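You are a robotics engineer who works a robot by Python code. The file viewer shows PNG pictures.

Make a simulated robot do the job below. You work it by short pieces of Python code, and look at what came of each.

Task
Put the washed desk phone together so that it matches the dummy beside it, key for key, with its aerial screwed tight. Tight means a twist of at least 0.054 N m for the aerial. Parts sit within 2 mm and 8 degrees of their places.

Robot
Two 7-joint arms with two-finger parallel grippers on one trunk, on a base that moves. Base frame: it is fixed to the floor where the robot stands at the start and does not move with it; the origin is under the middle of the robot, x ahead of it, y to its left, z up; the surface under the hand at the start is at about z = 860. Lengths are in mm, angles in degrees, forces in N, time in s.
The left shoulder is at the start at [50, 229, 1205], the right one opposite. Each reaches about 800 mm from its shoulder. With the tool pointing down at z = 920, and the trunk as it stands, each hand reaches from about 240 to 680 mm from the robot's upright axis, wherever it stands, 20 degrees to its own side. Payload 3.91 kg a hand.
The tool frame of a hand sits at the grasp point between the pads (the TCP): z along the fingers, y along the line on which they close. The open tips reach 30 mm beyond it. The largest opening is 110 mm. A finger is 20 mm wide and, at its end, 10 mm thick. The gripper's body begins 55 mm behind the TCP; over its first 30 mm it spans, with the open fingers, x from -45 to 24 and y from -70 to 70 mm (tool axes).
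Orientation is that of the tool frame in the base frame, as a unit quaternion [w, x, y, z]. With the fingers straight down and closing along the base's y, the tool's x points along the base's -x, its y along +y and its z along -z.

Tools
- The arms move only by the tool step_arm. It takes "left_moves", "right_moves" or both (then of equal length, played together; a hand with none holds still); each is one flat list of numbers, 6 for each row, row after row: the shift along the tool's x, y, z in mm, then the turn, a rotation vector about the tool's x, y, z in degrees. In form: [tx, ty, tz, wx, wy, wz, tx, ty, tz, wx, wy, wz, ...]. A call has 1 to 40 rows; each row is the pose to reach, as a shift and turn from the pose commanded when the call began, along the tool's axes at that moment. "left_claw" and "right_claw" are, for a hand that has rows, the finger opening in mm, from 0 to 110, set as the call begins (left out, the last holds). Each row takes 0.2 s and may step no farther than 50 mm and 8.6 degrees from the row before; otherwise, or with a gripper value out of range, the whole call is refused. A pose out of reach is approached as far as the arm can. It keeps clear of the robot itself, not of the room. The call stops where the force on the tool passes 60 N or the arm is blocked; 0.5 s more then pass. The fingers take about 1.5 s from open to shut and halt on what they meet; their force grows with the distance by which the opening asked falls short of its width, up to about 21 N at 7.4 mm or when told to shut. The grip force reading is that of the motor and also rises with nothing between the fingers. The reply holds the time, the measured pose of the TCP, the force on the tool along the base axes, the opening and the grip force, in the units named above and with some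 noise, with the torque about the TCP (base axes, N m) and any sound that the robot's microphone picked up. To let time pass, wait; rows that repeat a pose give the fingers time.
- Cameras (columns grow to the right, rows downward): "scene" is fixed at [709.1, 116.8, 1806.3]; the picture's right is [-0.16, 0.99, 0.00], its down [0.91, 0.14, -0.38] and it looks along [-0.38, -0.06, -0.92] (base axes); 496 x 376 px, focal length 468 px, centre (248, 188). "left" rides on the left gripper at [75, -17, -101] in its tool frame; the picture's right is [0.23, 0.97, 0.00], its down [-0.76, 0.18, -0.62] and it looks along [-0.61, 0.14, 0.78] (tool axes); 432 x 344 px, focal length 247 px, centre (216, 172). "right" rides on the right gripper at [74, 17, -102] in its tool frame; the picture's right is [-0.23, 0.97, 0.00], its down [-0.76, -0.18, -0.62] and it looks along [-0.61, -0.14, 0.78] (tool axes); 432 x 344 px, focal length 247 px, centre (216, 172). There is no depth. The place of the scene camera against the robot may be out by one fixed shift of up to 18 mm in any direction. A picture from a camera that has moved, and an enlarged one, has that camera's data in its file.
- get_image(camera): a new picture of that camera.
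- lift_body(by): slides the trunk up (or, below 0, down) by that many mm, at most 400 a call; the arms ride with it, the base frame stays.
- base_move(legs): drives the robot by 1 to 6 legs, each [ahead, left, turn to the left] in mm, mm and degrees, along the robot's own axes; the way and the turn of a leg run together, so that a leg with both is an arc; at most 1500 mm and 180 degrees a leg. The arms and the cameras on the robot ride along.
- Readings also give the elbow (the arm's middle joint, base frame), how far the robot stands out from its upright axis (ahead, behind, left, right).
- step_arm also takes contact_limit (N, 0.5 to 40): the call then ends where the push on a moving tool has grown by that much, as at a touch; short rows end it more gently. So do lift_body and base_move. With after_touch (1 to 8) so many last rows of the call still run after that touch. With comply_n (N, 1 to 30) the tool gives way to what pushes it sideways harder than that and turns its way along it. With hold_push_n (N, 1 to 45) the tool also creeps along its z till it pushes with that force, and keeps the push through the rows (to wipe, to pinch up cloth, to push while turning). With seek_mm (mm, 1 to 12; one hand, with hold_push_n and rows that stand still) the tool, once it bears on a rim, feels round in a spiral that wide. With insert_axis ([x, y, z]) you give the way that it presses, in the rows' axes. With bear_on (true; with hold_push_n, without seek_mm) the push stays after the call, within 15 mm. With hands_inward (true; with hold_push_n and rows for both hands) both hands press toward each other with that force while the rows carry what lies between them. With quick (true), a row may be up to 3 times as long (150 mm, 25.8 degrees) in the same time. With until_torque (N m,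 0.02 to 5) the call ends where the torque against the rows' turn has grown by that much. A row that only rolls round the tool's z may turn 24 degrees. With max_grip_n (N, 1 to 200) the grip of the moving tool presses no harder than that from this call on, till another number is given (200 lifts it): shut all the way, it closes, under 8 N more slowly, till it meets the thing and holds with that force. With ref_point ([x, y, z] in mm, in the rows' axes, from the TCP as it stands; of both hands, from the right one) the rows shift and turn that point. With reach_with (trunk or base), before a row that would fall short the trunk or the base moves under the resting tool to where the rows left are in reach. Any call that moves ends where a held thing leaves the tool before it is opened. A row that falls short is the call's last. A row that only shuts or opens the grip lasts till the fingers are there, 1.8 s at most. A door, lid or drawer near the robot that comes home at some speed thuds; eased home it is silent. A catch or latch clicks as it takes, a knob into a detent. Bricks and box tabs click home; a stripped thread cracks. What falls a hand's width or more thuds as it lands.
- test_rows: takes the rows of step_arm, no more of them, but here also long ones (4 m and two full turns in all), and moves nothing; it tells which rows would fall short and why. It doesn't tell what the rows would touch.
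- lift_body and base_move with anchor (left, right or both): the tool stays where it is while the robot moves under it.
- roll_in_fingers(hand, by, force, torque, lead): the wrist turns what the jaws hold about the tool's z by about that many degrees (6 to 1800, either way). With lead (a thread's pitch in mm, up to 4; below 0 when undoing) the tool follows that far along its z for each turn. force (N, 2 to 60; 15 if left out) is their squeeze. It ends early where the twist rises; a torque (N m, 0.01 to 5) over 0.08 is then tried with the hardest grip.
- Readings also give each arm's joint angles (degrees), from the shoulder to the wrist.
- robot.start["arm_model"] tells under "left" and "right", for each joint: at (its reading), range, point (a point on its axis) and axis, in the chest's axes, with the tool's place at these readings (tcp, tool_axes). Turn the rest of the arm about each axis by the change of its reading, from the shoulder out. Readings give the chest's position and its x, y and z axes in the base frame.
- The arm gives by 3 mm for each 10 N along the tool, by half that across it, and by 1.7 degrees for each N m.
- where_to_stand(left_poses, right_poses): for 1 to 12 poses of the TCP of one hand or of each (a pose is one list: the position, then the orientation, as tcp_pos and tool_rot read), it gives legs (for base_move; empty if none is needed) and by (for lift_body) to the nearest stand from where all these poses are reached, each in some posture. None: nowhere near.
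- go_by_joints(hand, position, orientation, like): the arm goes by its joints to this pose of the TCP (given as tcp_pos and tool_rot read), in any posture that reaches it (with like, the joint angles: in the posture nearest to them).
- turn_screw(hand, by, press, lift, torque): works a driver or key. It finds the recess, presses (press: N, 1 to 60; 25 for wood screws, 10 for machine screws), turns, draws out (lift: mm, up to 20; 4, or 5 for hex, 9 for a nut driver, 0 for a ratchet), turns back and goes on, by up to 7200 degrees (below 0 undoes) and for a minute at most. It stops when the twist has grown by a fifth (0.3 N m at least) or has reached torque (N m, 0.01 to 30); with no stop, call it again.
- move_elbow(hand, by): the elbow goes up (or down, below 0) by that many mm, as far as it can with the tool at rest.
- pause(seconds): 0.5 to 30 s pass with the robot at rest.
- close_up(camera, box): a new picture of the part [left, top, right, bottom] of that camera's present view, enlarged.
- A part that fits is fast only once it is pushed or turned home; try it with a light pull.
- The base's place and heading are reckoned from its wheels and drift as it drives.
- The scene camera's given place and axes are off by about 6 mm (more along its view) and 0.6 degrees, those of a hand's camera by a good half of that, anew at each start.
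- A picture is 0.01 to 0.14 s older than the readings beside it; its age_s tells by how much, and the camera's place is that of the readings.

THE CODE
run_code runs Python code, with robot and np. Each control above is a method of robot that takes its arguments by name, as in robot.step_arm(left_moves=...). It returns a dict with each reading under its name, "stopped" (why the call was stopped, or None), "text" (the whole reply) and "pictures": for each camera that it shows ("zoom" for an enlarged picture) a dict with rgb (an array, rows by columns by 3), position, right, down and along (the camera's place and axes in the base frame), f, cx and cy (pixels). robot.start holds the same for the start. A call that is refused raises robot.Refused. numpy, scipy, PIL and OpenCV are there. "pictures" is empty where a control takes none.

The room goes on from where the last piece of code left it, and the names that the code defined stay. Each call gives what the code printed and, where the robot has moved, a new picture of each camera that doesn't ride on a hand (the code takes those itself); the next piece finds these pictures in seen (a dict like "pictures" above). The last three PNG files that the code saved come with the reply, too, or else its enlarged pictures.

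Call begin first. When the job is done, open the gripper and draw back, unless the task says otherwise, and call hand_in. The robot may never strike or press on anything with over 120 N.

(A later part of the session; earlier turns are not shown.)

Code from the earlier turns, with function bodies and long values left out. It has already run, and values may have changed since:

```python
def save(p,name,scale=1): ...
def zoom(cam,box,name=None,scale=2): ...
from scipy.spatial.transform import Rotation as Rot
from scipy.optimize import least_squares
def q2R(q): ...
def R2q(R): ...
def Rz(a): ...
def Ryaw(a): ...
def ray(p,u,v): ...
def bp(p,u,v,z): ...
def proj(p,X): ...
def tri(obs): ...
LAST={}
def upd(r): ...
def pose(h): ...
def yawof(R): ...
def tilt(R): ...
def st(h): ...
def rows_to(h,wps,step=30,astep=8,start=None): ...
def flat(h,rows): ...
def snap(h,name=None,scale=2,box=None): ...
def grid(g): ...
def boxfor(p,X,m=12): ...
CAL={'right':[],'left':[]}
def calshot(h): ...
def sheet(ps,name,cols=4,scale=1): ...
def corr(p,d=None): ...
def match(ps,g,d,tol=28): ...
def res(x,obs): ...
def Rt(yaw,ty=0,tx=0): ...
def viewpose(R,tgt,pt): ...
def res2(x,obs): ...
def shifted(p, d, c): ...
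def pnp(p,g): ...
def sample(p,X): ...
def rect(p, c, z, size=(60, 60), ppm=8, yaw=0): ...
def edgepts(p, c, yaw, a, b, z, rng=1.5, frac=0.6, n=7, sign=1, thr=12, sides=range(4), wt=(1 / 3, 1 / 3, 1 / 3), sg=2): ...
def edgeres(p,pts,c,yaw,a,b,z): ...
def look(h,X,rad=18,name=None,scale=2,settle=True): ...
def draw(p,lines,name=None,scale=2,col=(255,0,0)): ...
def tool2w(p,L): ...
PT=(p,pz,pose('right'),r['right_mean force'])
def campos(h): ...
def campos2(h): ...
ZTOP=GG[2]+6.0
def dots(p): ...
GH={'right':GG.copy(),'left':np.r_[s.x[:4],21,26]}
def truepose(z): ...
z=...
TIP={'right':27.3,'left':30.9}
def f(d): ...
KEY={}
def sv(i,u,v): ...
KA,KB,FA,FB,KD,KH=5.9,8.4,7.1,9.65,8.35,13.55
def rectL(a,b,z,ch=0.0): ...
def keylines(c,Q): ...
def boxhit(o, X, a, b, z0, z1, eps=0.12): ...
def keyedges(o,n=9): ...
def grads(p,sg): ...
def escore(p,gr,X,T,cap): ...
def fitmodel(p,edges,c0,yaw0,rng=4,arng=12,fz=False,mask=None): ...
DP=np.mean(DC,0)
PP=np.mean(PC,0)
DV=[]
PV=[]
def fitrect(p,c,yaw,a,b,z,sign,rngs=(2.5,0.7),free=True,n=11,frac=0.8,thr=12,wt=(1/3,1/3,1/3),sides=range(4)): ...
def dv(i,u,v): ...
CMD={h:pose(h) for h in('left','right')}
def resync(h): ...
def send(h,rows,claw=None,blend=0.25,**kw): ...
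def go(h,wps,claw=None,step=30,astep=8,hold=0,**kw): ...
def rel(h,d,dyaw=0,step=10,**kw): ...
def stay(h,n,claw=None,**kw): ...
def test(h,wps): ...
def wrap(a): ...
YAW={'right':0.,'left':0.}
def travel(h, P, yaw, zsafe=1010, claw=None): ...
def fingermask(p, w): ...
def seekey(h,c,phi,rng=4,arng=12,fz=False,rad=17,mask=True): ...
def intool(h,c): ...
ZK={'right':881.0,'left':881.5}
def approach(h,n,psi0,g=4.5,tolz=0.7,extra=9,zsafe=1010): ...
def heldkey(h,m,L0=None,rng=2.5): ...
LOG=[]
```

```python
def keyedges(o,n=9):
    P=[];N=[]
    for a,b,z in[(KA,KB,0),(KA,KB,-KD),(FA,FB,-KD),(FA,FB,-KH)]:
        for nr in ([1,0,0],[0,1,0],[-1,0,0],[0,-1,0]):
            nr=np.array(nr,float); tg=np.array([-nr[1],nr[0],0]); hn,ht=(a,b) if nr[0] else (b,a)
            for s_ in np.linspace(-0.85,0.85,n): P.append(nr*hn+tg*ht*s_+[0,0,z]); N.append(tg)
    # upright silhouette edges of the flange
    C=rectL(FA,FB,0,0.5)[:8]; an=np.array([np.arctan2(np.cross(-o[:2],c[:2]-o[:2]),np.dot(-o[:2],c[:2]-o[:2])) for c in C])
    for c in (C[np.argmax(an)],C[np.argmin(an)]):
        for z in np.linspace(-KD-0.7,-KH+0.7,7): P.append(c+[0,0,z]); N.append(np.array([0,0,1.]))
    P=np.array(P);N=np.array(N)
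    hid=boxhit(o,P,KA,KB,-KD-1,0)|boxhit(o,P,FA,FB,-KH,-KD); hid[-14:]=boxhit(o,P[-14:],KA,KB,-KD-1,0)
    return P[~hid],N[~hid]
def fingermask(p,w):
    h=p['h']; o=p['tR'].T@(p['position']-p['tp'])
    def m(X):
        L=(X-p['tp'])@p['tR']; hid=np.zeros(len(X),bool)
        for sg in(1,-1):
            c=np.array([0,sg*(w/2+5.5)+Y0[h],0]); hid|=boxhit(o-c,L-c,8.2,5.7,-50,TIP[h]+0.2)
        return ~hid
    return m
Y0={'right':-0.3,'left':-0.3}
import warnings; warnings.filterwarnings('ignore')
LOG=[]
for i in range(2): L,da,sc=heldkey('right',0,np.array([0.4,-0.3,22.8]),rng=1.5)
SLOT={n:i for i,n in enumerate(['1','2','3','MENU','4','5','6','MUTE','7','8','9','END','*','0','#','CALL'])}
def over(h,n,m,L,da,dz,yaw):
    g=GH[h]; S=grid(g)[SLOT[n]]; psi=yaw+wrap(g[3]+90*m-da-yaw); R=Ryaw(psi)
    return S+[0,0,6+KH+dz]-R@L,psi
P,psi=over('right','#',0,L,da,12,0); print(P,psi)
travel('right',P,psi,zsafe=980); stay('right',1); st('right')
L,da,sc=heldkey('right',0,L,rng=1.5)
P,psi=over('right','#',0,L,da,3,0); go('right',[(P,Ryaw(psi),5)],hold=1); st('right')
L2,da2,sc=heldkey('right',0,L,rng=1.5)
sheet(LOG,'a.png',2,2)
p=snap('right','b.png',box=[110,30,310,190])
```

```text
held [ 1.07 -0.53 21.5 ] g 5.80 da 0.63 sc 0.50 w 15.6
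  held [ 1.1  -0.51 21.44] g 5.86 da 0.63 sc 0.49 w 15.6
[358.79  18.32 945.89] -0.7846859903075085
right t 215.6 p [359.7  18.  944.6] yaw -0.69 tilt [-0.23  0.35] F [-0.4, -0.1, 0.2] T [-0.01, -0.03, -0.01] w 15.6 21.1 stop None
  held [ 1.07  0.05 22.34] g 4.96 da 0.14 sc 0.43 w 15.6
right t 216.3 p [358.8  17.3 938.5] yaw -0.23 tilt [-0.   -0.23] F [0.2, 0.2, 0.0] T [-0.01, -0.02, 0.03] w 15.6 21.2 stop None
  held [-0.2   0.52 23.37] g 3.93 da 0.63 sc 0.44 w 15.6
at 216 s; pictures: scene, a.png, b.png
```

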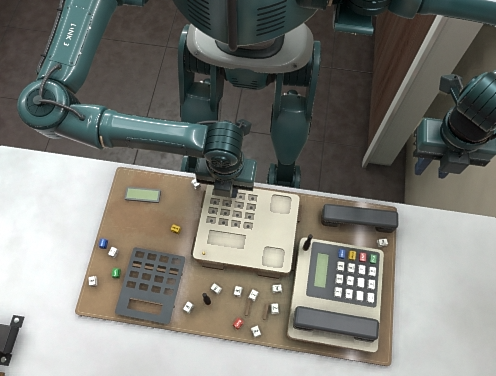

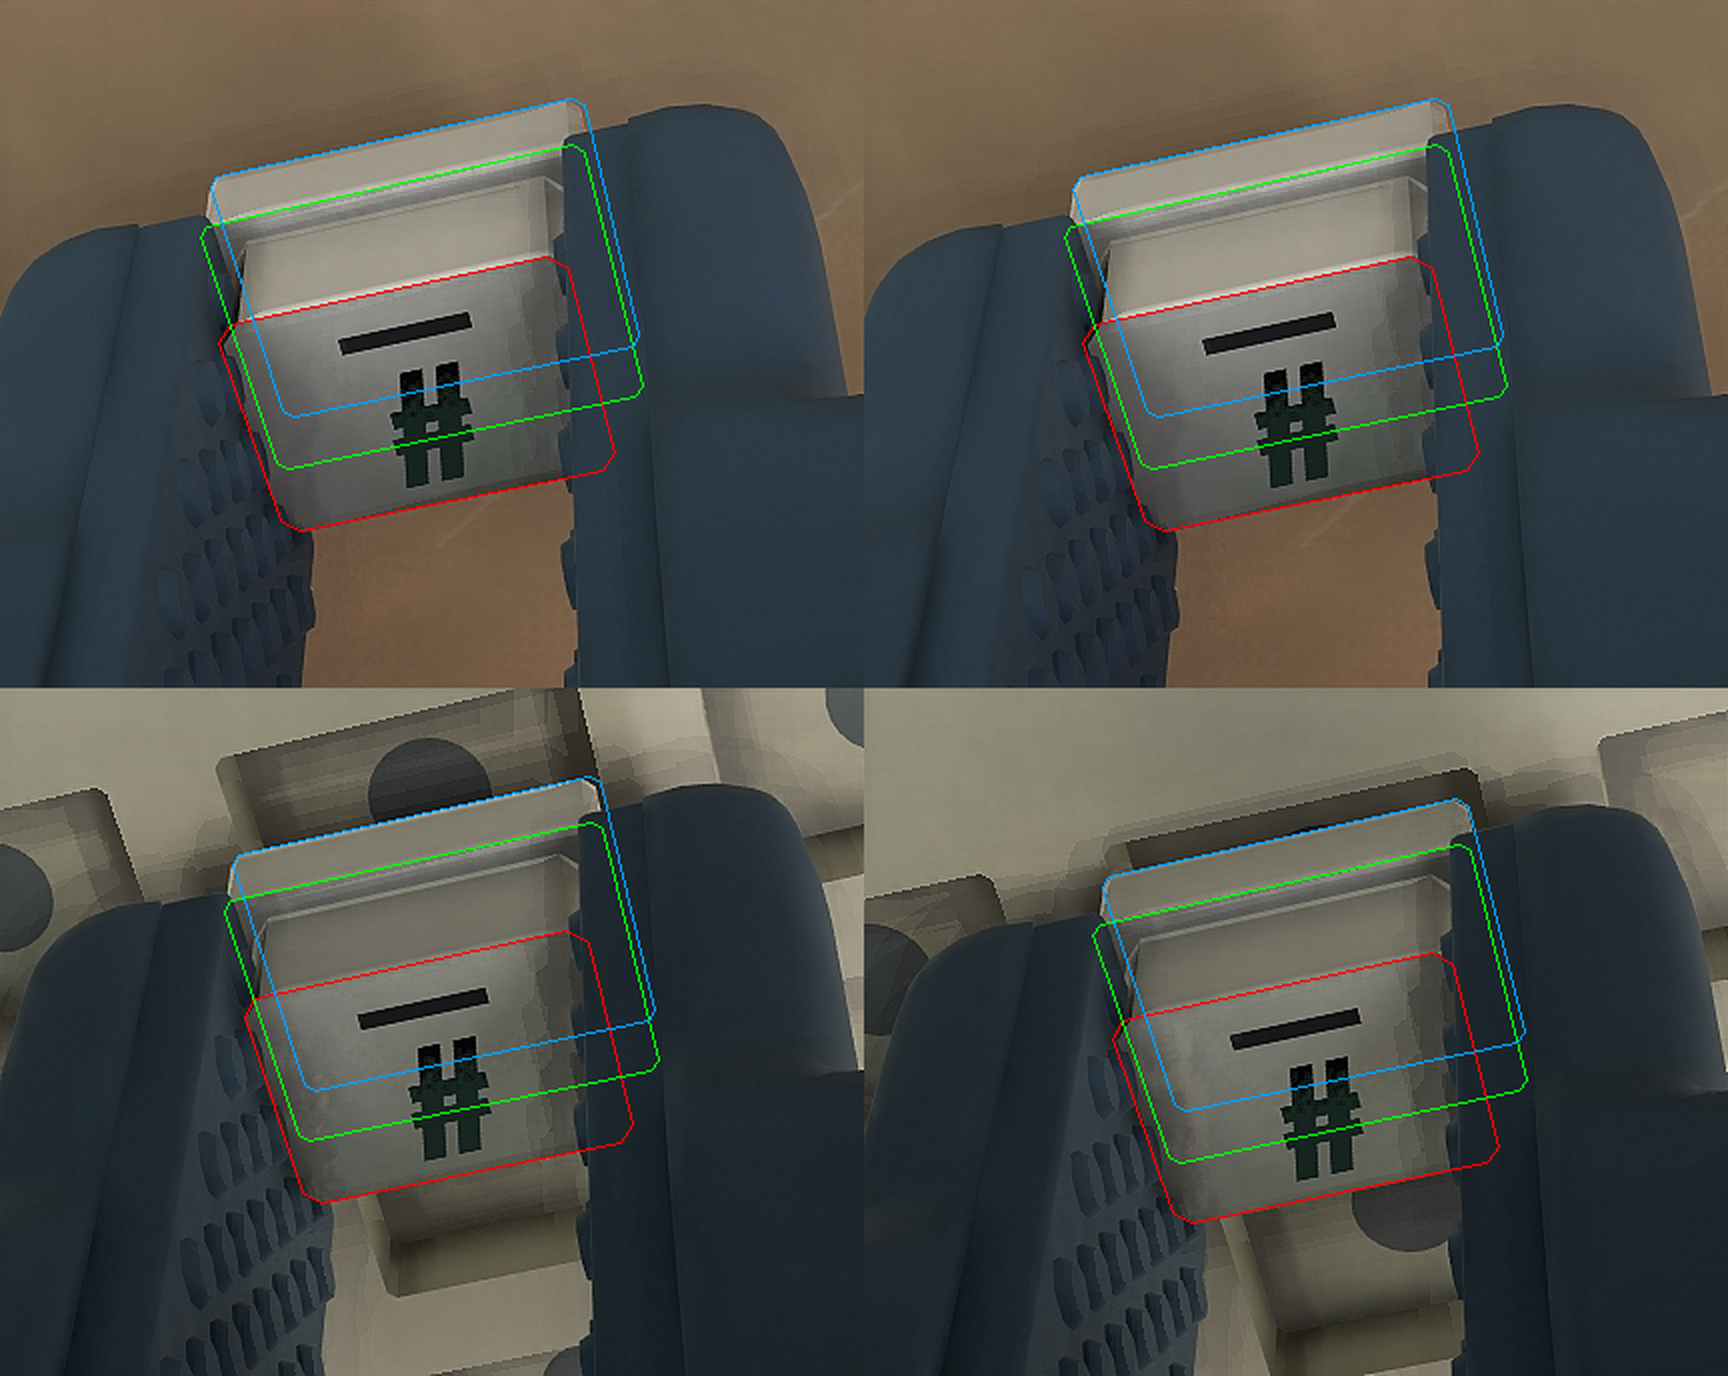

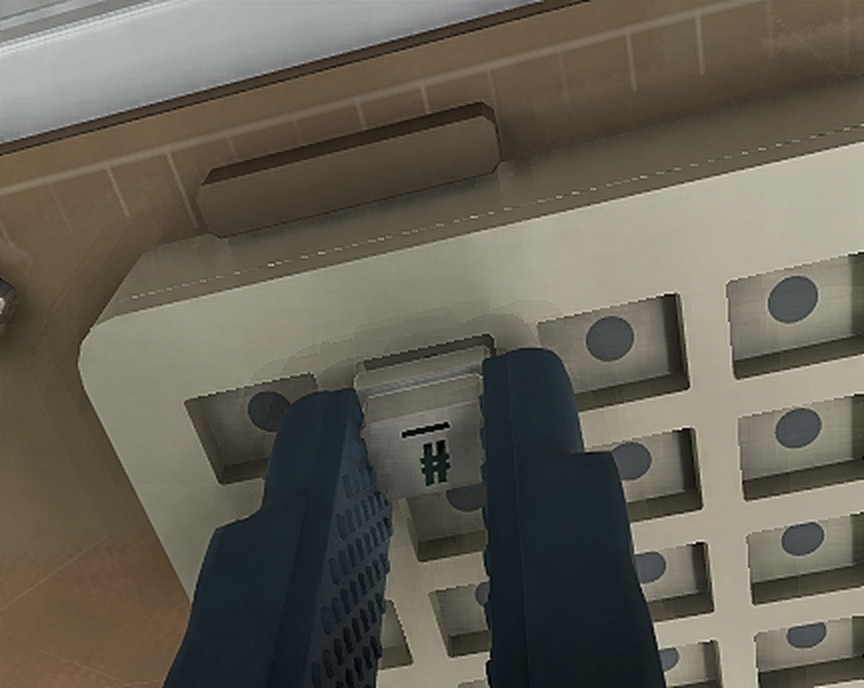

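```python
for h in ('right','left'):
    A=[];B=[];Cc=[];D=[]
    for p in CAL[h]:
        q,d=pnp(p,GH[h]); pc=corr(p)
        A.append(p['tR'].T@(pc['position']-p['tp'])); B.append(p['tR'].T@(q['position']-p['tp'])); Cc.append(p['tR'].T@(q['position']-pc['position']))
        Cm=np.stack([pc['right'],pc['down'],pc['along']],1); D.append(Rot.from_matrix(p['tR'].T@Cm).as_rotvec(degrees=True))
    A,B,Cc,D=map(np.array,(A,B,Cc,D))
    print(h,'given cam - tcp',A.mean(0),A.std(0),'| pnp cam - tcp',B.mean(0),B.std(0),'| pnp - given',Cc.std(0),'rot',D.std(0))
    print(A[:8])
```

```text
right given cam - tcp [ 69.49  20.67 -99.76] [0.91 1.14 0.4 ] | pnp cam - tcp [ 69.33  20.2  -99.95] [0.76 0.93 0.47] | pnp - given [0.54 0.58 0.45] rot [0.09 0.11 0.1 ]
[[  67.42   22.04 -100.89]
 [  69.16   21.    -99.05]
 [  69.57   18.75  -99.55]
 [  70.44   19.59  -99.74]
 [  70.78   20.58  -99.52]
 [  68.61   22.55 -100.12]
 [  69.58   21.78  -99.63]
 [  69.13   20.54  -99.42]]
left given cam - tcp [  73.49  -20.5  -108.42] [0.78 0.81 0.73] | pnp cam - tcp [  73.36  -20.69 -109.01] [0.6  0.81 0.61] | pnp - given [0.43 0.52 0.68] rot [0.09 0.09 0.08]
[[  73.94  -19.54 -109.06]
 [  73.67  -20.89 -108.73]
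 [  74.24  -22.03 -108.04]
 [  73.43  -20.19 -108.97]
 [  73.72  -19.32 -109.52]
 [  73.61  -19.73 -108.38]
 [  73.01  -19.12 -107.41]
 [  72.26  -20.58 -108.57]]
at 216 s; pictures: none, as the robot has not moved
```

```python
CAMT={};CAMR={}
for h in ('right','left'):
    B=[];D=[]
    for p in CAL[h]:
        pc=corr(p); B.append(p['tR'].T@(pc['position']-p['tp'])); D.append(p['tR'].T@np.stack([pc['right'],pc['down'],pc['along']],1))
    CAMT[h]=np.mean(B,0); CAMR[h]=Rot.from_matrix(np.array(D)).mean().as_matrix()
def settool(q):
    h=q['h']
    if h!='scene':
        Cm=np.stack([q['right'],q['down'],q['along']],1); q['tR']=Cm@CAMR[h].T; q['tp']=np.array(q['position'])-q['tR']@CAMT[h]
    return q
_corr0=corr
def cal(p): return settool(_corr0(p))
def truepose(z):
    q,d=pnp(z,GH[z['h']]); q=settool(q); return q['tp'],q['tR']
print('left tip',truepose(z)[0][2]-GH['left'][2]-6,'right (just off)',truepose(PT[1])[0][2]-ZTOP)
def look(h,X,rad=18,name=None,scale=2,settle=False,tool=False):
    if settle: upd(robot.pause(seconds=0.5))
    p=cal(snap(h)); X=np.array(X,float)
    if tool: X=p['tp']+p['tR']@X
    uv=proj(p,X); w=rad*p['f']/((X-p['position'])@p['along']); w=min(max(w,344/12),171)
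    u=np.clip(uv[0],w*1.256,432-w*1.256); v=np.clip(uv[1],w,344-w)
    return cal(snap(h,name,scale,box=[u-w*1.256,v-w,u+w*1.256,v+w]))
rel('right',[0,0,10],hold=1)
def tp_true(h,box=[215,50,345,154]):
    z=snap(h,box=box); p,R=truepose(z); return p+R@[0,0,30],len(dots(z)),yawof(R)
c0,n_,_=tp_true('right'); cum=np.zeros(3); p0=pose('right')[0]
for d in [(0.4,0,0)]*6+[(-0.4,0,0)]*6+[(0,0.4,0)]*5+[(0,-0.4,0)]*5+[(0,0,-1)]*4:
    rel('right',d,hold=1); cum+=d; c1,n_,yw=tp_true('right'); print(cum,'true',c1-c0,'err',c1-c0-cum,n_,'yaw %.2f'%yw,'rd',pose('right')[0]-p0)
save({'rgb':np.zeros((8,8,3))},'a.png')
```

```text
left tip 30.36159587430643 right (just off) 29.231537921613608
[0.4 0.  0. ] true [ 0.18 -0.04  0.12] err [-0.22 -0.04  0.12] 5 yaw -0.26 rd [ 0.2 -0.1  0.2]
[0.8 0.  0. ] true [ 0.19 -0.05  0.12] err [-0.61 -0.05  0.12] 5 yaw -0.26 rd [ 0.2 -0.1  0.2]
[1.2 0.  0. ] true [1.13 0.12 1.23] err [-0.07  0.12  1.23] 5 yaw -0.25 rd [ 0.8 -0.6  1. ]
[1.6 0.  0. ] true [1.19 0.15 1.16] err [-0.41  0.15  1.16] 5 yaw -0.22 rd [ 0.8 -0.6  1.1]
[2. 0. 0.] true [ 1.32 -0.86  1.03] err [-0.68 -0.86  1.03] 5 yaw -0.21 rd [ 1.2 -0.2  1.2]
[2.4 0.  0. ] true [ 2.22 -0.73  1.17] err [-0.18 -0.73  1.17] 5 yaw -0.27 rd [ 2.1 -1.9  1.1]
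[2. 0. 0.] true [1.94 0.43 2.37] err [-0.06  0.43  2.37] 5 yaw -0.23 rd [3.  0.2 1.6]
[1.6 0.  0. ] true [2.1  0.41 2.28] err [0.5  0.41 2.28] 5 yaw -0.26 rd [3.1 0.2 1.6]
[1.2 0.  0. ] true [0.95 1.03 1.13] err [-0.25  1.03  1.13] 5 yaw -0.25 rd [0.7 1.1 1.5]
[0.8 0.  0. ] true [0.   0.02 1.95] err [-0.8   0.02  1.95] 5 yaw -0.27 rd [-0.4  0.1  1.6]
[0.4 0.  0. ] true [ 0.18 -0.13  1.15] err [-0.22 -0.13  1.15] 5 yaw -0.25 rd [-1.   0.4  1.3]
[0. 0. 0.] true [ 0.05 -0.02  1.14] err [ 0.05 -0.02  1.14] 5 yaw -0.27 rd [-1.1  0.5  1.2]
[0.  0.4 0. ] true [-0.17  0.98  0.99] err [-0.17  0.58  0.99] 5 yaw -0.25 rd [-0.5  0.3  0.7]
[0.  0.8 0. ] true [-0.25  1.93  0.9 ] err [-0.25  1.13  0.9 ] 5 yaw -0.23 rd [0.1 1.7 0.4]
[0.  1.2 0. ] true [-0.28  2.02  0.85] err [-0.28  0.82  0.85] 5 yaw -0.25 rd [0.1 1.7 0.4]
[0.  1.6 0. ] true [-0.26  2.01  0.82] err [-0.26  0.41  0.82] 5 yaw -0.23 rd [0.1 1.7 0.4]
[0. 2. 0.] true [-0.27  1.97  0.82] err [-0.27 -0.03  0.82] 5 yaw -0.27 rd [0.1 1.7 0.4]
[0.  1.6 0. ] true [-0.27  1.96  0.85] err [-0.27  0.36  0.85] 5 yaw -0.22 rd [0.1 1.7 0.4]
[0.  1.2 0. ] true [-0.15  1.94 -0.22] err [-0.15  0.74 -0.22] 5 yaw -0.21 rd [-0.4  2.4  1.1]
[0.  0.8 0. ] true [-0.12  1.01 -0.16] err [-0.12  0.21 -0.16] 5 yaw -0.23 rd [0.5 1.1 0.4]
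[0.  0.4 0. ] true [-0.11  0.96 -0.12] err [-0.11  0.56 -0.12] 5 yaw -0.21 rd [0.5 1.1 0.4]
[0. 0. 0.] true [-0.07 -0.05  0.1 ] err [-0.07 -0.05  0.1 ] 5 yaw -0.23 rd [ 0.1  0.  -0.1]
[ 0.  0. -1.] true [ 0.08 -0.09 -0.98] err [ 0.08 -0.09  0.02] 5 yaw -0.25 rd [-0.6 -1.3 -0.5]
[ 0.  0. -2.] true [ 0.1  -0.07 -2.13] err [ 0.1  -0.07 -0.13] 5 yaw -0.23 rd [-0.4 -0.6 -0.2]
[ 0.  0. -3.] true [ 0.08 -0.05 -2.19] err [ 0.08 -0.05  0.81] 5 yaw -0.21 rd [-0.5 -0.6 -0.3]
[ 0.  0. -4.] true [ 0.15 -0.09 -3.12] err [ 0.15 -0.09  0.88] 4 yaw -0.22 rd [ 0.  -0.1 -3.1]
at 230 s; pictures: scene, a.png
```

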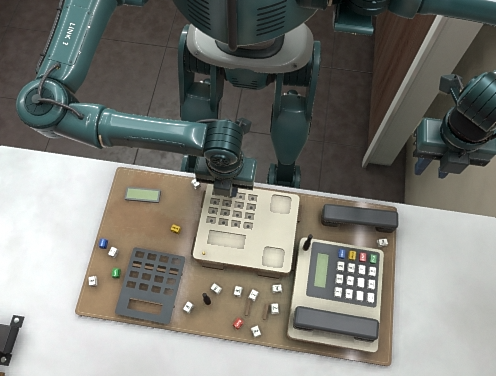

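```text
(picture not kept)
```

```python
TIP={'right':29.2,'left':30.3}
def seekey(h,c,phi,rng=4,arng=12,fz=False,rad=17,mask=True,tool=False):
    if tool:
        p=look(h,np.array(c)+[0,0,5],rad=rad,tool=True); c=p['tp']+p['tR']@c; phi=phi+yawof(p['tR'])
    else: p=look(h,np.array(c)-[0,0,5],rad=rad)
    c,a,sc=fitmodel(p,keyedges,c,phi,rng,arng,fz,mask=fingermask(p,LAST[h+'_gripper_width']) if mask else None)
    LOG.append(draw(p,keylines(c,Rz(a)),scale=1)); return c,a,sc,p
def heldkey(h,m,L0=None,rng=2.0,fz=True):
    L0=np.array([0,0,TIP[h]-4.5]) if L0 is None else L0
    c,a,sc,p=seekey(h,L0,-90*m,rng=rng,arng=4,fz=fz,tool=True)
    L=p['tR'].T@(c-p['tp']); da=wrap(a+90*m-yawof(p['tR'])); print('  held',L,'g %.2f da %.2f sc %.2f w %.1f'%(TIP[h]-L[2],da,sc,LAST[h+'_gripper_width'])); return L,da,sc
LOG=[]
L,da,sc=heldkey('right',0); L,da,sc=heldkey('right',0,L)
def keyerr(h,n,L,box=[215,50,345,154]):
    z=snap(h,box=box); p,R=truepose(z); S=grid(GH[h])[SLOT[n]]; e=p+R@(L+[0,0,KH])-S-[0,0,6]; print('  key bottom vs rim',e,'yaw %.2f'%yawof(R),len(dots(z))); return e
e=keyerr('right','#',L)
rel('right',[-e[0],-e[1],2-e[2]],dyaw=GH['right'][3]-da+0.22,hold=1); e=keyerr('right','#',L)
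heldkey('right',0,L)
r=stay('right',10,hold_push_n=6,seek_mm=3); print(r['text']); e=keyerr('right','#',L)
heldkey('right',0,L)
sheet(LOG,'a.png',2,2)
```

```text
held [-0.46 -0.58 25.49] g 3.71 da 0.47 sc 0.45 w 15.6
  held [-0.48 -0.6  25.53] g 3.67 da 0.43 sc 0.43 w 15.6
  key bottom vs rim [ 1.73 -0.92  6.  ] yaw -0.21 4
  key bottom vs rim [-0.39 -0.34  2.95] yaw -0.76 3
  held [ 0.88 -0.05 22.49] g 6.71 da 0.58 sc 0.47 w 15.6
t: 235.7
left_tcp_pos: [331.9, 376.6, 1111.1]
left_tool_rot: [0.002, -0.001, 1.0, 0.001]
left_contact_force: [-0.5, -0.3, 0.1]
left_mean force: [0.22, 0.01, 0.09]
left_ft_torque: [0.0, -0.02, 0.0]
left_gripper_width: 29.7
left_gripper_force: 0.2
left_joint angles: [86.1, 86.2, -68.8, 122.5, 99.1, -104.5, 37.5]
left_elbow: [90.1, 536.1, 1223.6]
right_tcp_pos: [358.9, 17.3, 928.7]
right_tool_rot: [-0.001, 0.005, 1.0, 0.001]
right_contact_force: [0.1, -0.2, 0.6]
right_mean force: [-0.13, -0.33, 4.6]
right_ft_torque: [0.0, -0.03, -0.02]
right_gripper_width: 15.6
right_gripper_force: 20.7
right_joint angles: [74.9, 13.8, -92.8, 104.0, -105.8, 87.3, -88.4]
right_elbow: [347.1, -283.0, 1138.9]
right joints allow a turn about the tool's z of: [270.0, -80.0]
the right tool went since the first touch: [2.5, -1.7, -5.9]
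trunk travel left (down, up): [-438.0, 65.0]
robot x, y, heading: [0.2, 2.2, 0.0]
stands out: [414.0, 295.0, 600.0, 332.0]
chest position: [-0.6, -0.6, 1218.4]
chest axes: [[1.0, 0.0, 0.0], [0.0, 1.0, 0.0], [0.0, 0.0, 1.0]]
stopped in row 10 (right hand): it sank and bears again, or is held from two sides; the commanded pose is now the measured one
  key bottom vs rim [ 1.95 -0.99 -9.  ] yaw -0.77 3
  held [-1.97  0.7  24.52] g 4.68 da 0.81 sc 0.32 w 15.6
at 236 s; pictures: scene, a.png
```

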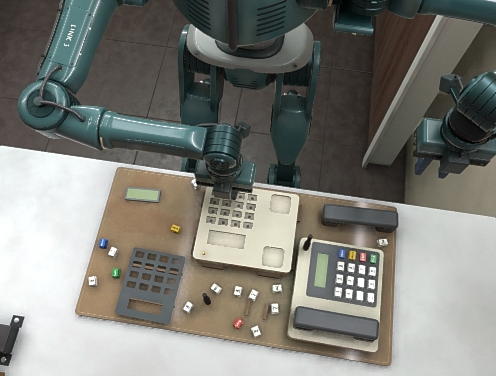

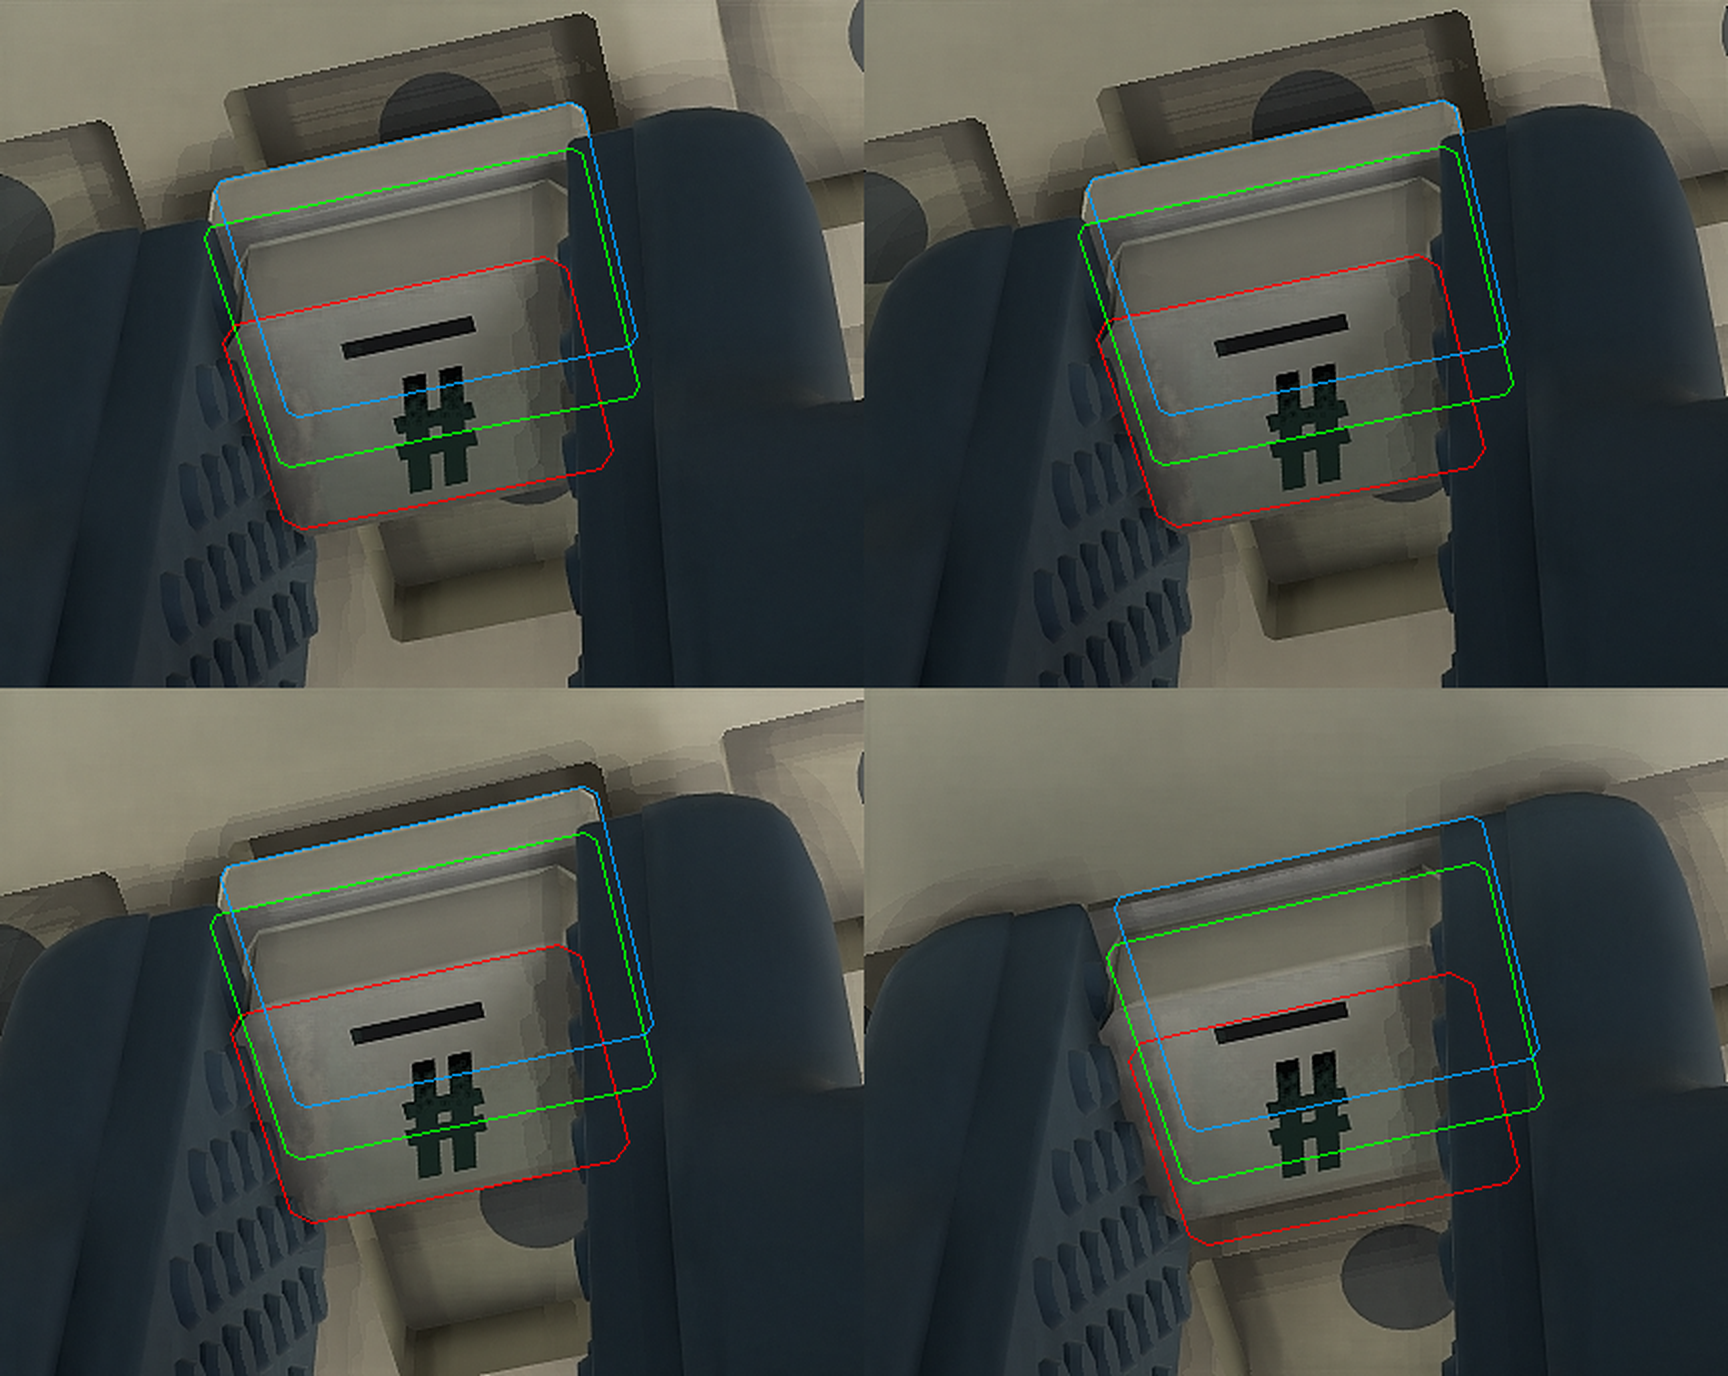

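```python
r=stay('right',3,claw=22); st('right')
rel('right',[0,0,20],hold=1); st('right')
PLACED={'#'}
PD=np.array([457.55,31.25])-GH['right'][:2]; PDL=Rz(-GH['right'][3])[:2,:2]@PD; print(PDL)
DISP_IN=False
def phonefeat(h):
    g=GH[h]; G=grid(g); F=[]
    for n,k in SLOT.items():
        if n in PLACED: continue
        F.append((G[k],7.44,9.93,g[2]+6,5))
    F.append((g[:3]+Rz(g[3])@np.r_[68.4,0,0],15.36,38.38,g[2]+6,13))
    return F
def locate(p,held=None,verbose=False):
    # returns the picture with its camera moved so that the pocket rims fit
    h=p['h']; g=GH[h]; fm=fingermask(p,LAST[h+'_gripper_width']); c=p['tp']+p['tR']@[0,0,35]; d=np.zeros(6); q=p; G=grid(g)
    o=p['position']
    for it,rg in enumerate((2.2,0.8,0.4)):
        E=[]
        for (cc,a,b,z,n) in phonefeat(h):
            uv=proj(q,np.r_[cc[:2],z]); 
            if uv[0]<-150 or uv[0]>582 or uv[1]<-100 or uv[1]>444: continue
            pts=edgepts(q,cc,g[3],a,b,z,rng=rg,frac=0.75,n=n,sign=1,thr=25)
            if not pts: continue
            X=np.array([bp(q,u,v,z) for _,u,v in pts]); ok=fingermask(settool(dict(q)),LAST[h+'_gripper_width'])(X)
            Lx=(X-q['tp'])@q['tR']; ot=CAMT[h]
            ok&=~boxhit(ot,Lx,14,LAST[h+'_gripper_width']/2+19,-60,3)
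            if held is not None: ok&=~boxhit(ot-held,Lx-held,10.5,10.5,-1,KH+1)
            for nn in PLACED: S=G[SLOT[nn]]; ok&=~boxhit(q['position']-S,X-S,KA+1,KB+1,0,KH+0.5)
            pts=[pt for pt,k in zip(pts,ok) if k]
            if pts: E.append((pts,cc,a,b,z))
        if not E: return p,np.zeros(6),0,9
        f=lambda d: np.r_[np.concatenate([edgeres(shifted(p,d,c),pts,cc,g[3],a,b,z) for pts,cc,a,b,z in E])/0.08,d[:3]/1.5,d[3:]/0.15]
        s=least_squares(f,d,loss='cauchy',f_scale=4 if it==0 else 1.2); d=s.x; q=settool(shifted(p,d,c))
    e=np.abs(s.fun[:-6]); return q,d,int((e<2).sum()),float((e<2).mean())
BOXP={'right':[95,15,315,190],'left':[117,15,337,190]}
for i in range(2):
    p=cal(snap('right',box=BOXP['right'])); q,d,n,fr=locate(p); print(d,n,fr,q['tp'])
S=grid(GH['right'])[SLOT['#']]
c,a,sc,pk=seekey('right',S+[0,0,KH],0,rng=2,arng=4,fz=True); print(c-d[:3]*-1-S,a,sc)
draw(q,[rectL(7.44,9.93,0)@Rz(GH['right'][3]).T+[x[0],x[1],ZTOP] for x in grid(GH['right'])]+keylines(S+[0,0,KH],Rz(0)),'a.png')
go('right',[([395,95,960],Ryaw(0))],claw=0,hold=3); go('right',[([395,95,932],Ryaw(0))],hold=1)
r=stay('right',12,hold_push_n=3); stay('right',2); st('right')
for box in ([40,10,200,138],[30,20,230,180]):
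    p=cal(snap('right',box=box)); q,d,n,fr=locate(p); print(d,n,fr,'tip',q['tp'][2]-ZTOP)
rel('right',[0,0,40]); sheet(LOG[-1:],'b.png',1,2)
```

```text
right t 236.7 p [358.9  17.2 928.7] yaw -0.57 tilt [-0.11  0.12] F [0.1, -0.4, 0.1] T [0.02, -0.03, -0.03] w 21.8 0.0 stop None
right t 237.5 p [358.1  16.  947.2] yaw -0.57 tilt [-0.11  0.12] F [0.1, 0.5, 0.5] T [0.01, 0.01, 0.02] w 21.8 0.1 stop None
[68.33  0.71]
[ 1.46  0.03  0.07  0.17  0.03 -0.1 ] 117 1.0 [358.17  16.95 947.63]
[ 1.44  0.04  0.11  0.15  0.04 -0.11] 116 0.9914529914529915 [358.15  16.96 947.67]
[ 0.7  -0.41 13.06] -0.9052221482987722 0.49540186412697934
right t 242.7 p [394.3  96.7 927.4] yaw -0.23 tilt [0.   0.11] F [-0.5, -1.0, 4.6] T [-0.03, -0.05, -0.02] w 0.0 16.1 stop None
[-0.12  0.88  0.47  0.22  0.03 -0.06] 98 1.0 tip 29.434650734228057
[-0.09  0.86  0.41  0.19  0.02 -0.09] 198 1.0 tip 29.368629661460204
at 244 s; pictures: scene, a.png, b.png
```

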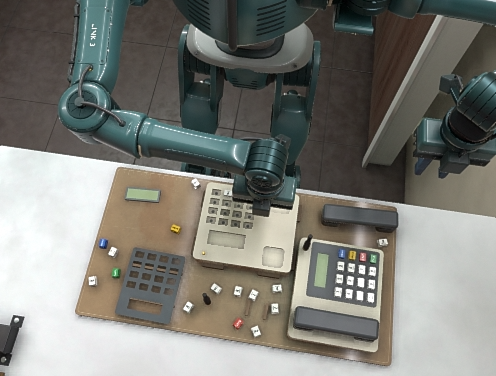

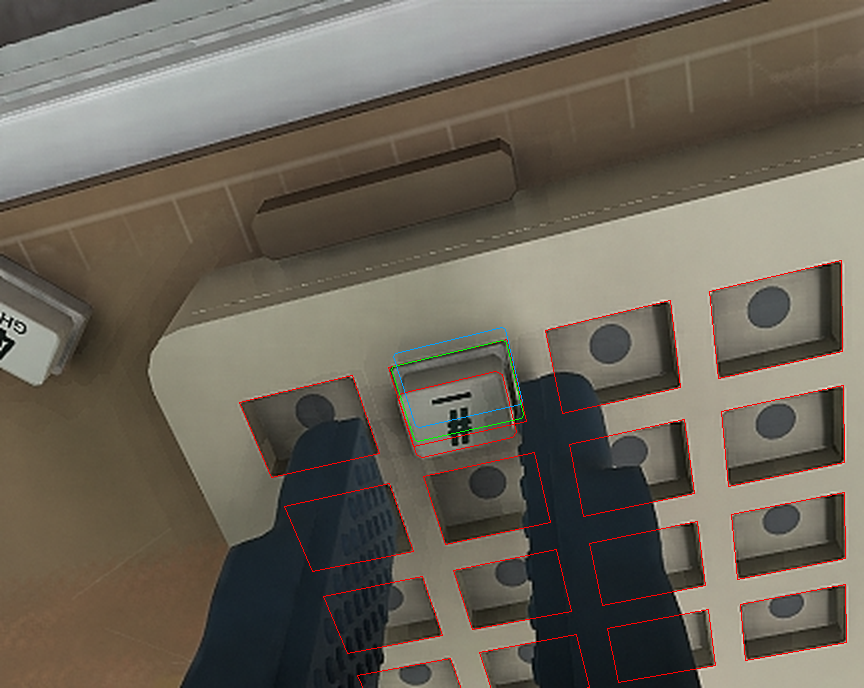

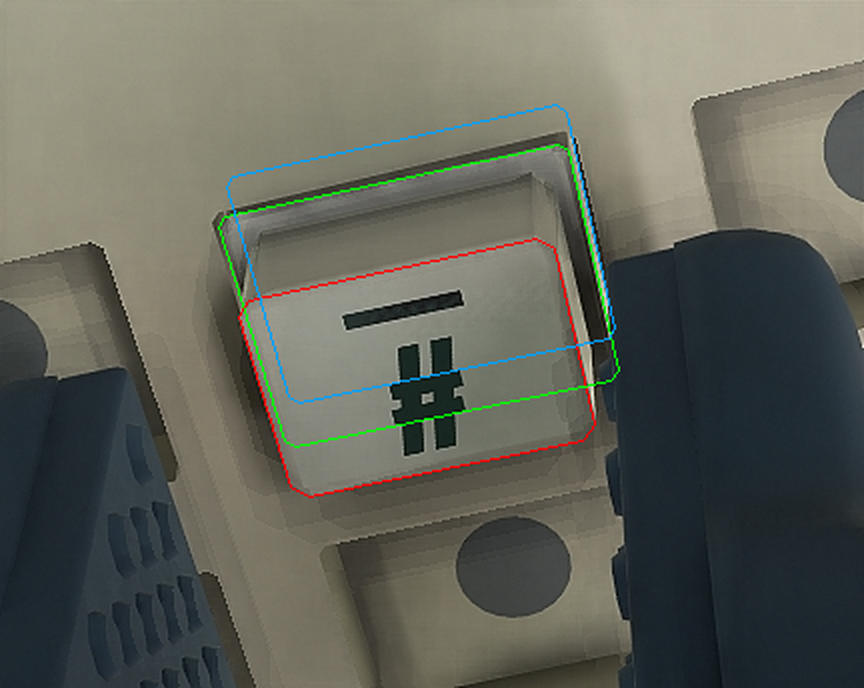

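```python
TIP['right']=29.4
GA,GB=11.0,34.0
def fitgreen(p,c,yaw,rngs=(3,0.8,0.4),tiltfree=False):
    x=np.r_[c,yaw]; fm=fingermask(p,LAST[p['h']+'_gripper_width'])
    for rg in rngs:
        pts=edgepts(p,x[:2],x[3],GA,GB,x[2],rng=rg,frac=0.85,n=15,sign=-1,thr=15,wt=(0,1,-0.6))
        X=np.array([bp(p,u,v,x[2]) for _,u,v in pts]); Lx=(X-p['tp'])@p['tR']; w=LAST[p['h']+'_gripper_width']; ok=np.ones(len(X),bool)
        for sg in(1,-1):
            cc=np.array([0,sg*(w/2+7),0]); ok&=~boxhit(CAMT[p['h']]-cc,Lx-cc,11,8,-60,31)
        pts=[t for t,k in zip(pts,ok) if k]; x0=x.copy()
        s=least_squares(lambda y: np.r_[edgeres(p,pts,y[:2],y[3],GA,GB,y[2]),(y-x0)*0.005],x,loss='cauchy',f_scale=0.3 if rg>1 else 0.08); x=s.x
    e=abs(s.fun[:len(pts)]); sides=np.bincount([t[0] for t,k in zip(pts,e<0.15) if k],minlength=4)
    LOG.append(draw(p,[rectL(GA,GB,0)@Rz(x[3]).T+x[:3],(rectL(15,38,0)@Rz(x[3]).T+x[:3],(0,255,0))],scale=1))
    return x,sides
def seedisp(h,c,yaw,tool=False):
    p=look(h,c,rad=37,tool=tool)
    if tool: c=p['tp']+p['tR']@c; yaw=yaw+yawof(p['tR'])
    x,sides=fitgreen(p,np.array(c,float),yaw); L=p['tR'].T@(x[:3]-p['tp']); da=wrap(x[3]-yawof(p['tR']))
    print('  display',x,'in tool',L,'g %.2f da %.2f'%(TIP[h]-L[2],da),sides); return x,L,da
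LOG=[]
DC=np.array([379.0,-171,872.8])
travel('right',DC+[10,0,TIP['right']+15],3.4,zsafe=990,claw=0); stay('right',1)
x,L,da=seedisp('right',DC,3.4)
go('right',[(DC+[8,0,TIP['right']+3],Ryaw(3.4))]); stay('right',12,hold_push_n=2); stay('right',2); st('right')
x,L,da=seedisp('right',DC,3.4); x,L,da=seedisp('right',x[:3],x[3]); GOFF=TIP['right']-L[2]
rel('right',[0,0,15]); stay('right',6,claw=88); st('right')
x,L,da=seedisp('right',DC,3.4)
sheet(LOG,'a.png',2,1.5)
```

```text
display [ 378.4  -170.93  875.08    3.51] in tool [13.76  2.61 42.35] g -12.95 da 0.03 [ 7 15 15 15]
right t 251.0 p [ 388.9 -173.5  902.9] yaw 3.44 tilt [0.23 0.01] F [-0.1, -0.4, 2.7] T [-0.03, 0.0, -0.01] w 0.0 16.5 stop None
  display [ 378.58 -171.14  873.88    3.47] in tool [ 9.91  2.   29.34] g 0.06 da 0.04 [ 6 15 15 15]
  display [ 378.57 -171.12  873.9     3.49] in tool [ 9.91  2.02 29.32] g 0.08 da 0.05 [ 6 15 15 15]
right t 254.1 p [ 386.4 -174.   920.3] yaw 3.44 tilt [0.23 0.01] F [0.6, 0.0, 0.0] T [0.02, 0.0, -0.02] w 87.9 0.1 stop None
  display [ 378.63 -171.47  874.34    3.47] in tool [ 9.06  2.95 44.82] g -15.42 da -0.01 [15 15 15 15]
at 254 s; pictures: scene, a.png
```

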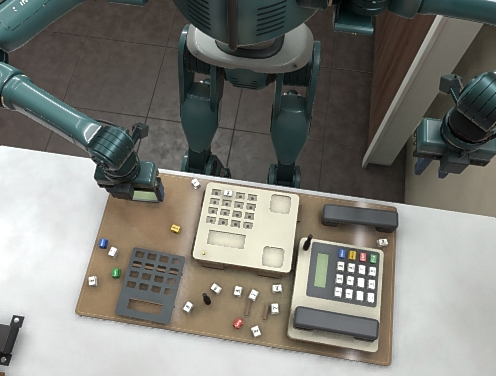

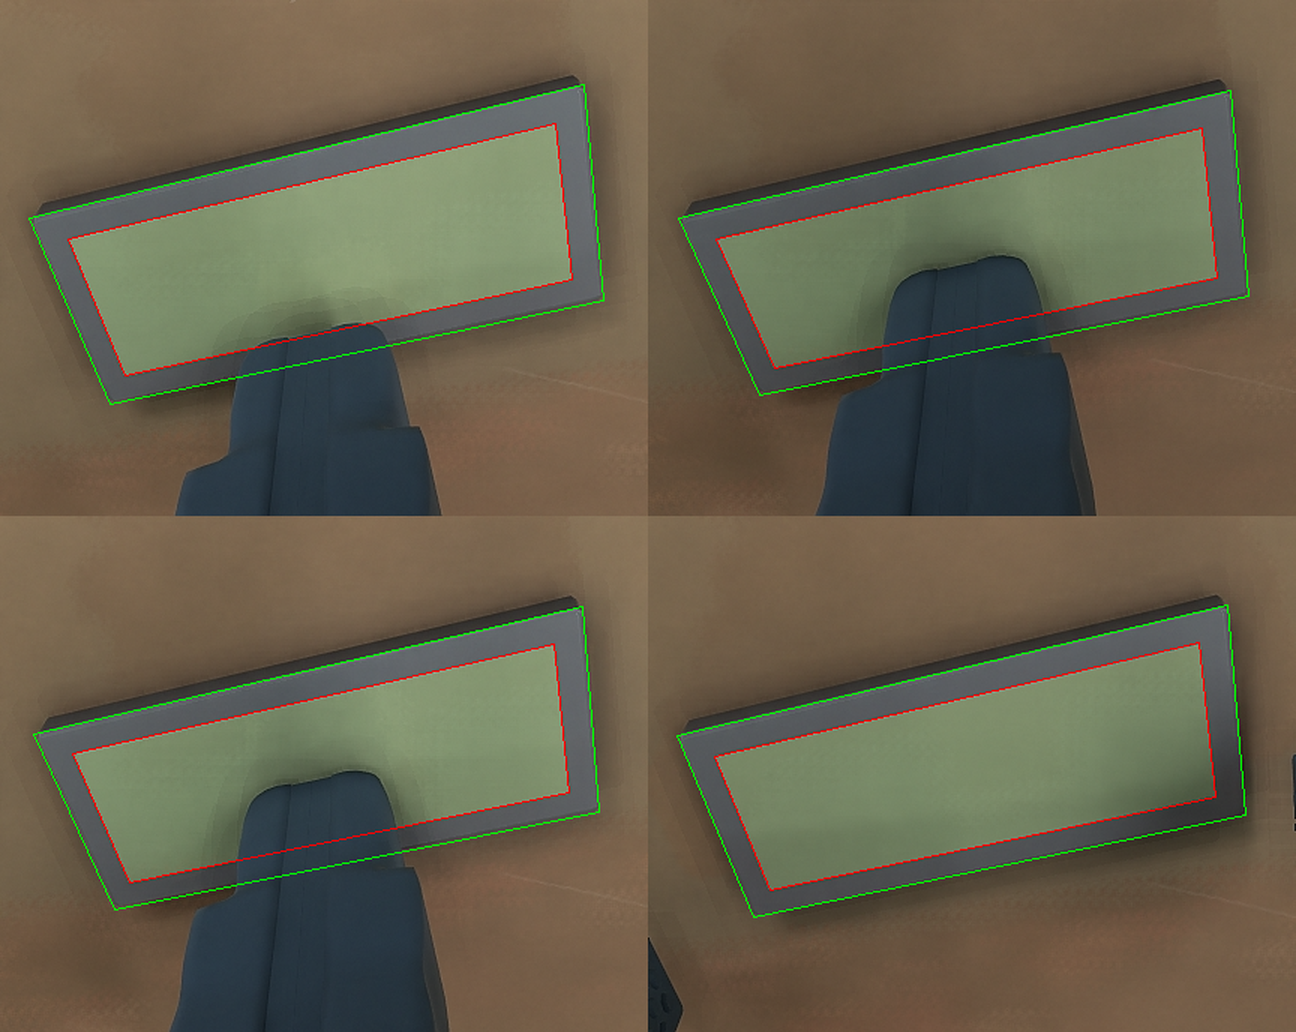

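```python
LOG=[]
tg=np.array([0,-0.3,TIP['right']-2.7])
for i in range(12):
    e=L-tg
    if i and abs(e[0])<0.9 and abs(e[1])<0.9 and abs(e[2])<0.45: break
    d=pose('right')[1]@e*(1 if i==0 else 0.7); rel('right',d,dyaw=da if abs(da)>0.2 else 0,step=4,hold=1,contact_limit=6)
    x,L,da=seedisp('right',x[:3],x[3])
else: raise RuntimeError
stay('right',1,claw=0); stay('right',2); st('right'); x,L,da=seedisp('right',L,da,tool=True)
rel('right',[0,0,30],hold=1); st('right'); x,L,da=seedisp('right',L,da,tool=True)
sheet(LOG[-2:],'a.png',2,2)
```

```text
display [ 378.44 -170.43  873.83    3.58] in tool [ 1.75 -0.98 26.6 ] g 2.80 da -0.00 [15 15 15 15]
  display [ 378.   -171.1   875.11    3.46] in tool [-0.58 -0.8  26.66] g 2.74 da -0.01 [15 15 15 15]
right t 257.9 p [ 377.  -169.7  901.2] yaw 3.44 tilt [0.34 0.01] F [-0.3, 0.2, 0.5] T [0.04, 0.03, 0.01] w 75.2 21.0 stop None
  display [ 377.9  -170.25  875.23    3.49] in tool [-0.29  0.13 26.42] g 2.98 da 0.03 [15 15 15 15]
right t 259.0 p [ 378.7 -170.5  929.7] yaw 3.44 tilt [0.23 0.01] F [-0.3, 0.2, -0.7] T [0.01, 0.01, 0.03] w 75.2 21.0 stop None
  display [ 378.64 -171.91  904.07    3.46] in tool [-0.31  0.13 26.44] g 2.96 da 0.02 [15 15 15 15]
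at 259 s; pictures: scene, a.png
```

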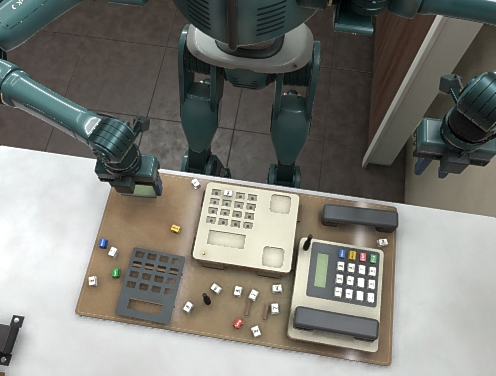

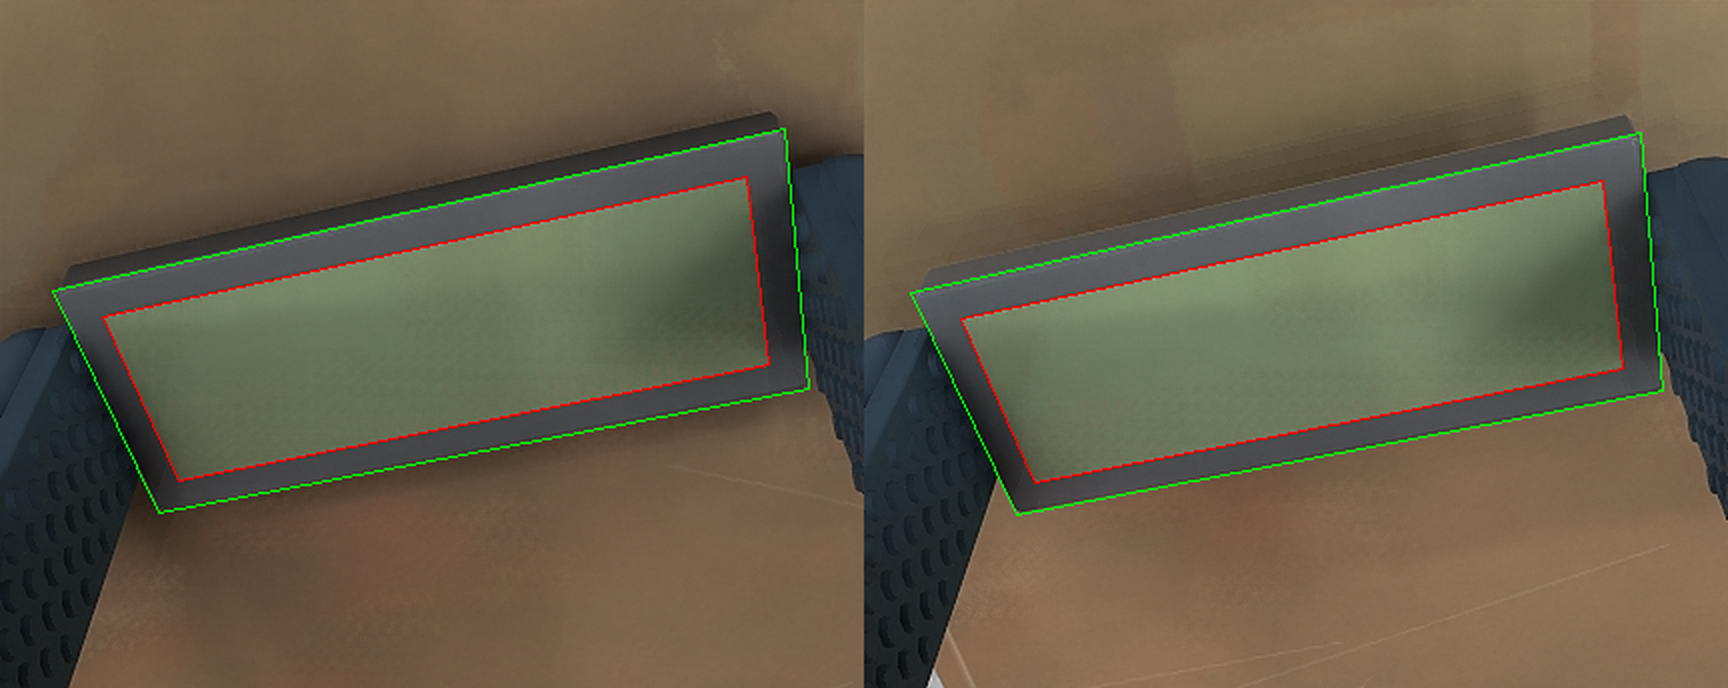

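```python
DLOC=np.array([68.4,0,0]); USE_D=False
def phonefeat(h):
    g=GH[h]; G=grid(g); F=[]
    for n,k in SLOT.items():
        if n in PLACED: continue
        F.append((G[k],7.44,9.93,g[2]+6,5))
    if USE_D: F.append((g[:3]+Rz(g[3])@DLOC,15.36,38.38,g[2]+6,13))
    return F
g=GH['right']
for p in (PV[0],PV[2]):
    q,d,n,fr=locate(settool(dict(p))); x_,n2,e_=fitrect(q,PP,0,15.2,38.2,ZTOP,1); print(d,n,fr,Rz(-g[3])[:2,:2]@(x_[:2]-g[:2]),x_[2:]-[g[3],0,0])
DT=5.3
S=g[:3]+Rz(g[3])@DLOC+[0,0,6]; psi=g[3]-da
travel('right',S+[0,0,DT+10]-Ryaw(psi)@L,psi,zsafe=985); stay('right',1); st('right')
x,L,da=seedisp('right',L,da,tool=True)
def disperr():
    p=cal(snap('right',box=[105,0,325,175])); q,d,n,fr=locate(p); e=q['tp']+q['tR']@(L+[0,0,DT])-S; ey=wrap(yawof(q['tR'])+da-g[3])
    print('  bottom vs rim',e,'yaw err %.2f'%ey,n,fr); return e,ey,q
e,ey,q=disperr()
rel('right',-e+[0,0,2],dyaw=-ey,step=4,hold=1); e,ey,q=disperr()
draw(q,[rectL(15.36,38.38,0)@Rz(g[3]).T+S],'a.png')
```

```text
[-0.58 -0.21  0.11 -0.24  0.01  0.05] 56 1.0 [68.03  0.  ] [-0.01 15.34 38.32]
[ 0.09 -1.1  -0.58 -0.   -0.01 -0.01] 21 1.0 [68.01 -0.07] [ 0.03 15.34 38.34]
right t 262.4 p [456.6  32.2 942.7] yaw 0.11 tilt [-0.11 -0.  ] F [0.5, 0.1, -0.9] T [0.02, 0.01, 0.02] w 75.2 20.9 stop None
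  display [456.82  30.9  915.     0.06] in tool [-0.32  0.13 26.43] g 2.97 da -0.02 [15 15 15 15]
  bottom vs rim [-0.06  0.44 11.94] yaw err 0.09 133 1.0
  bottom vs rim [-1.29  1.04  0.3 ] yaw err 0.09 128 1.0
at 264 s; pictures: scene, a.png
```

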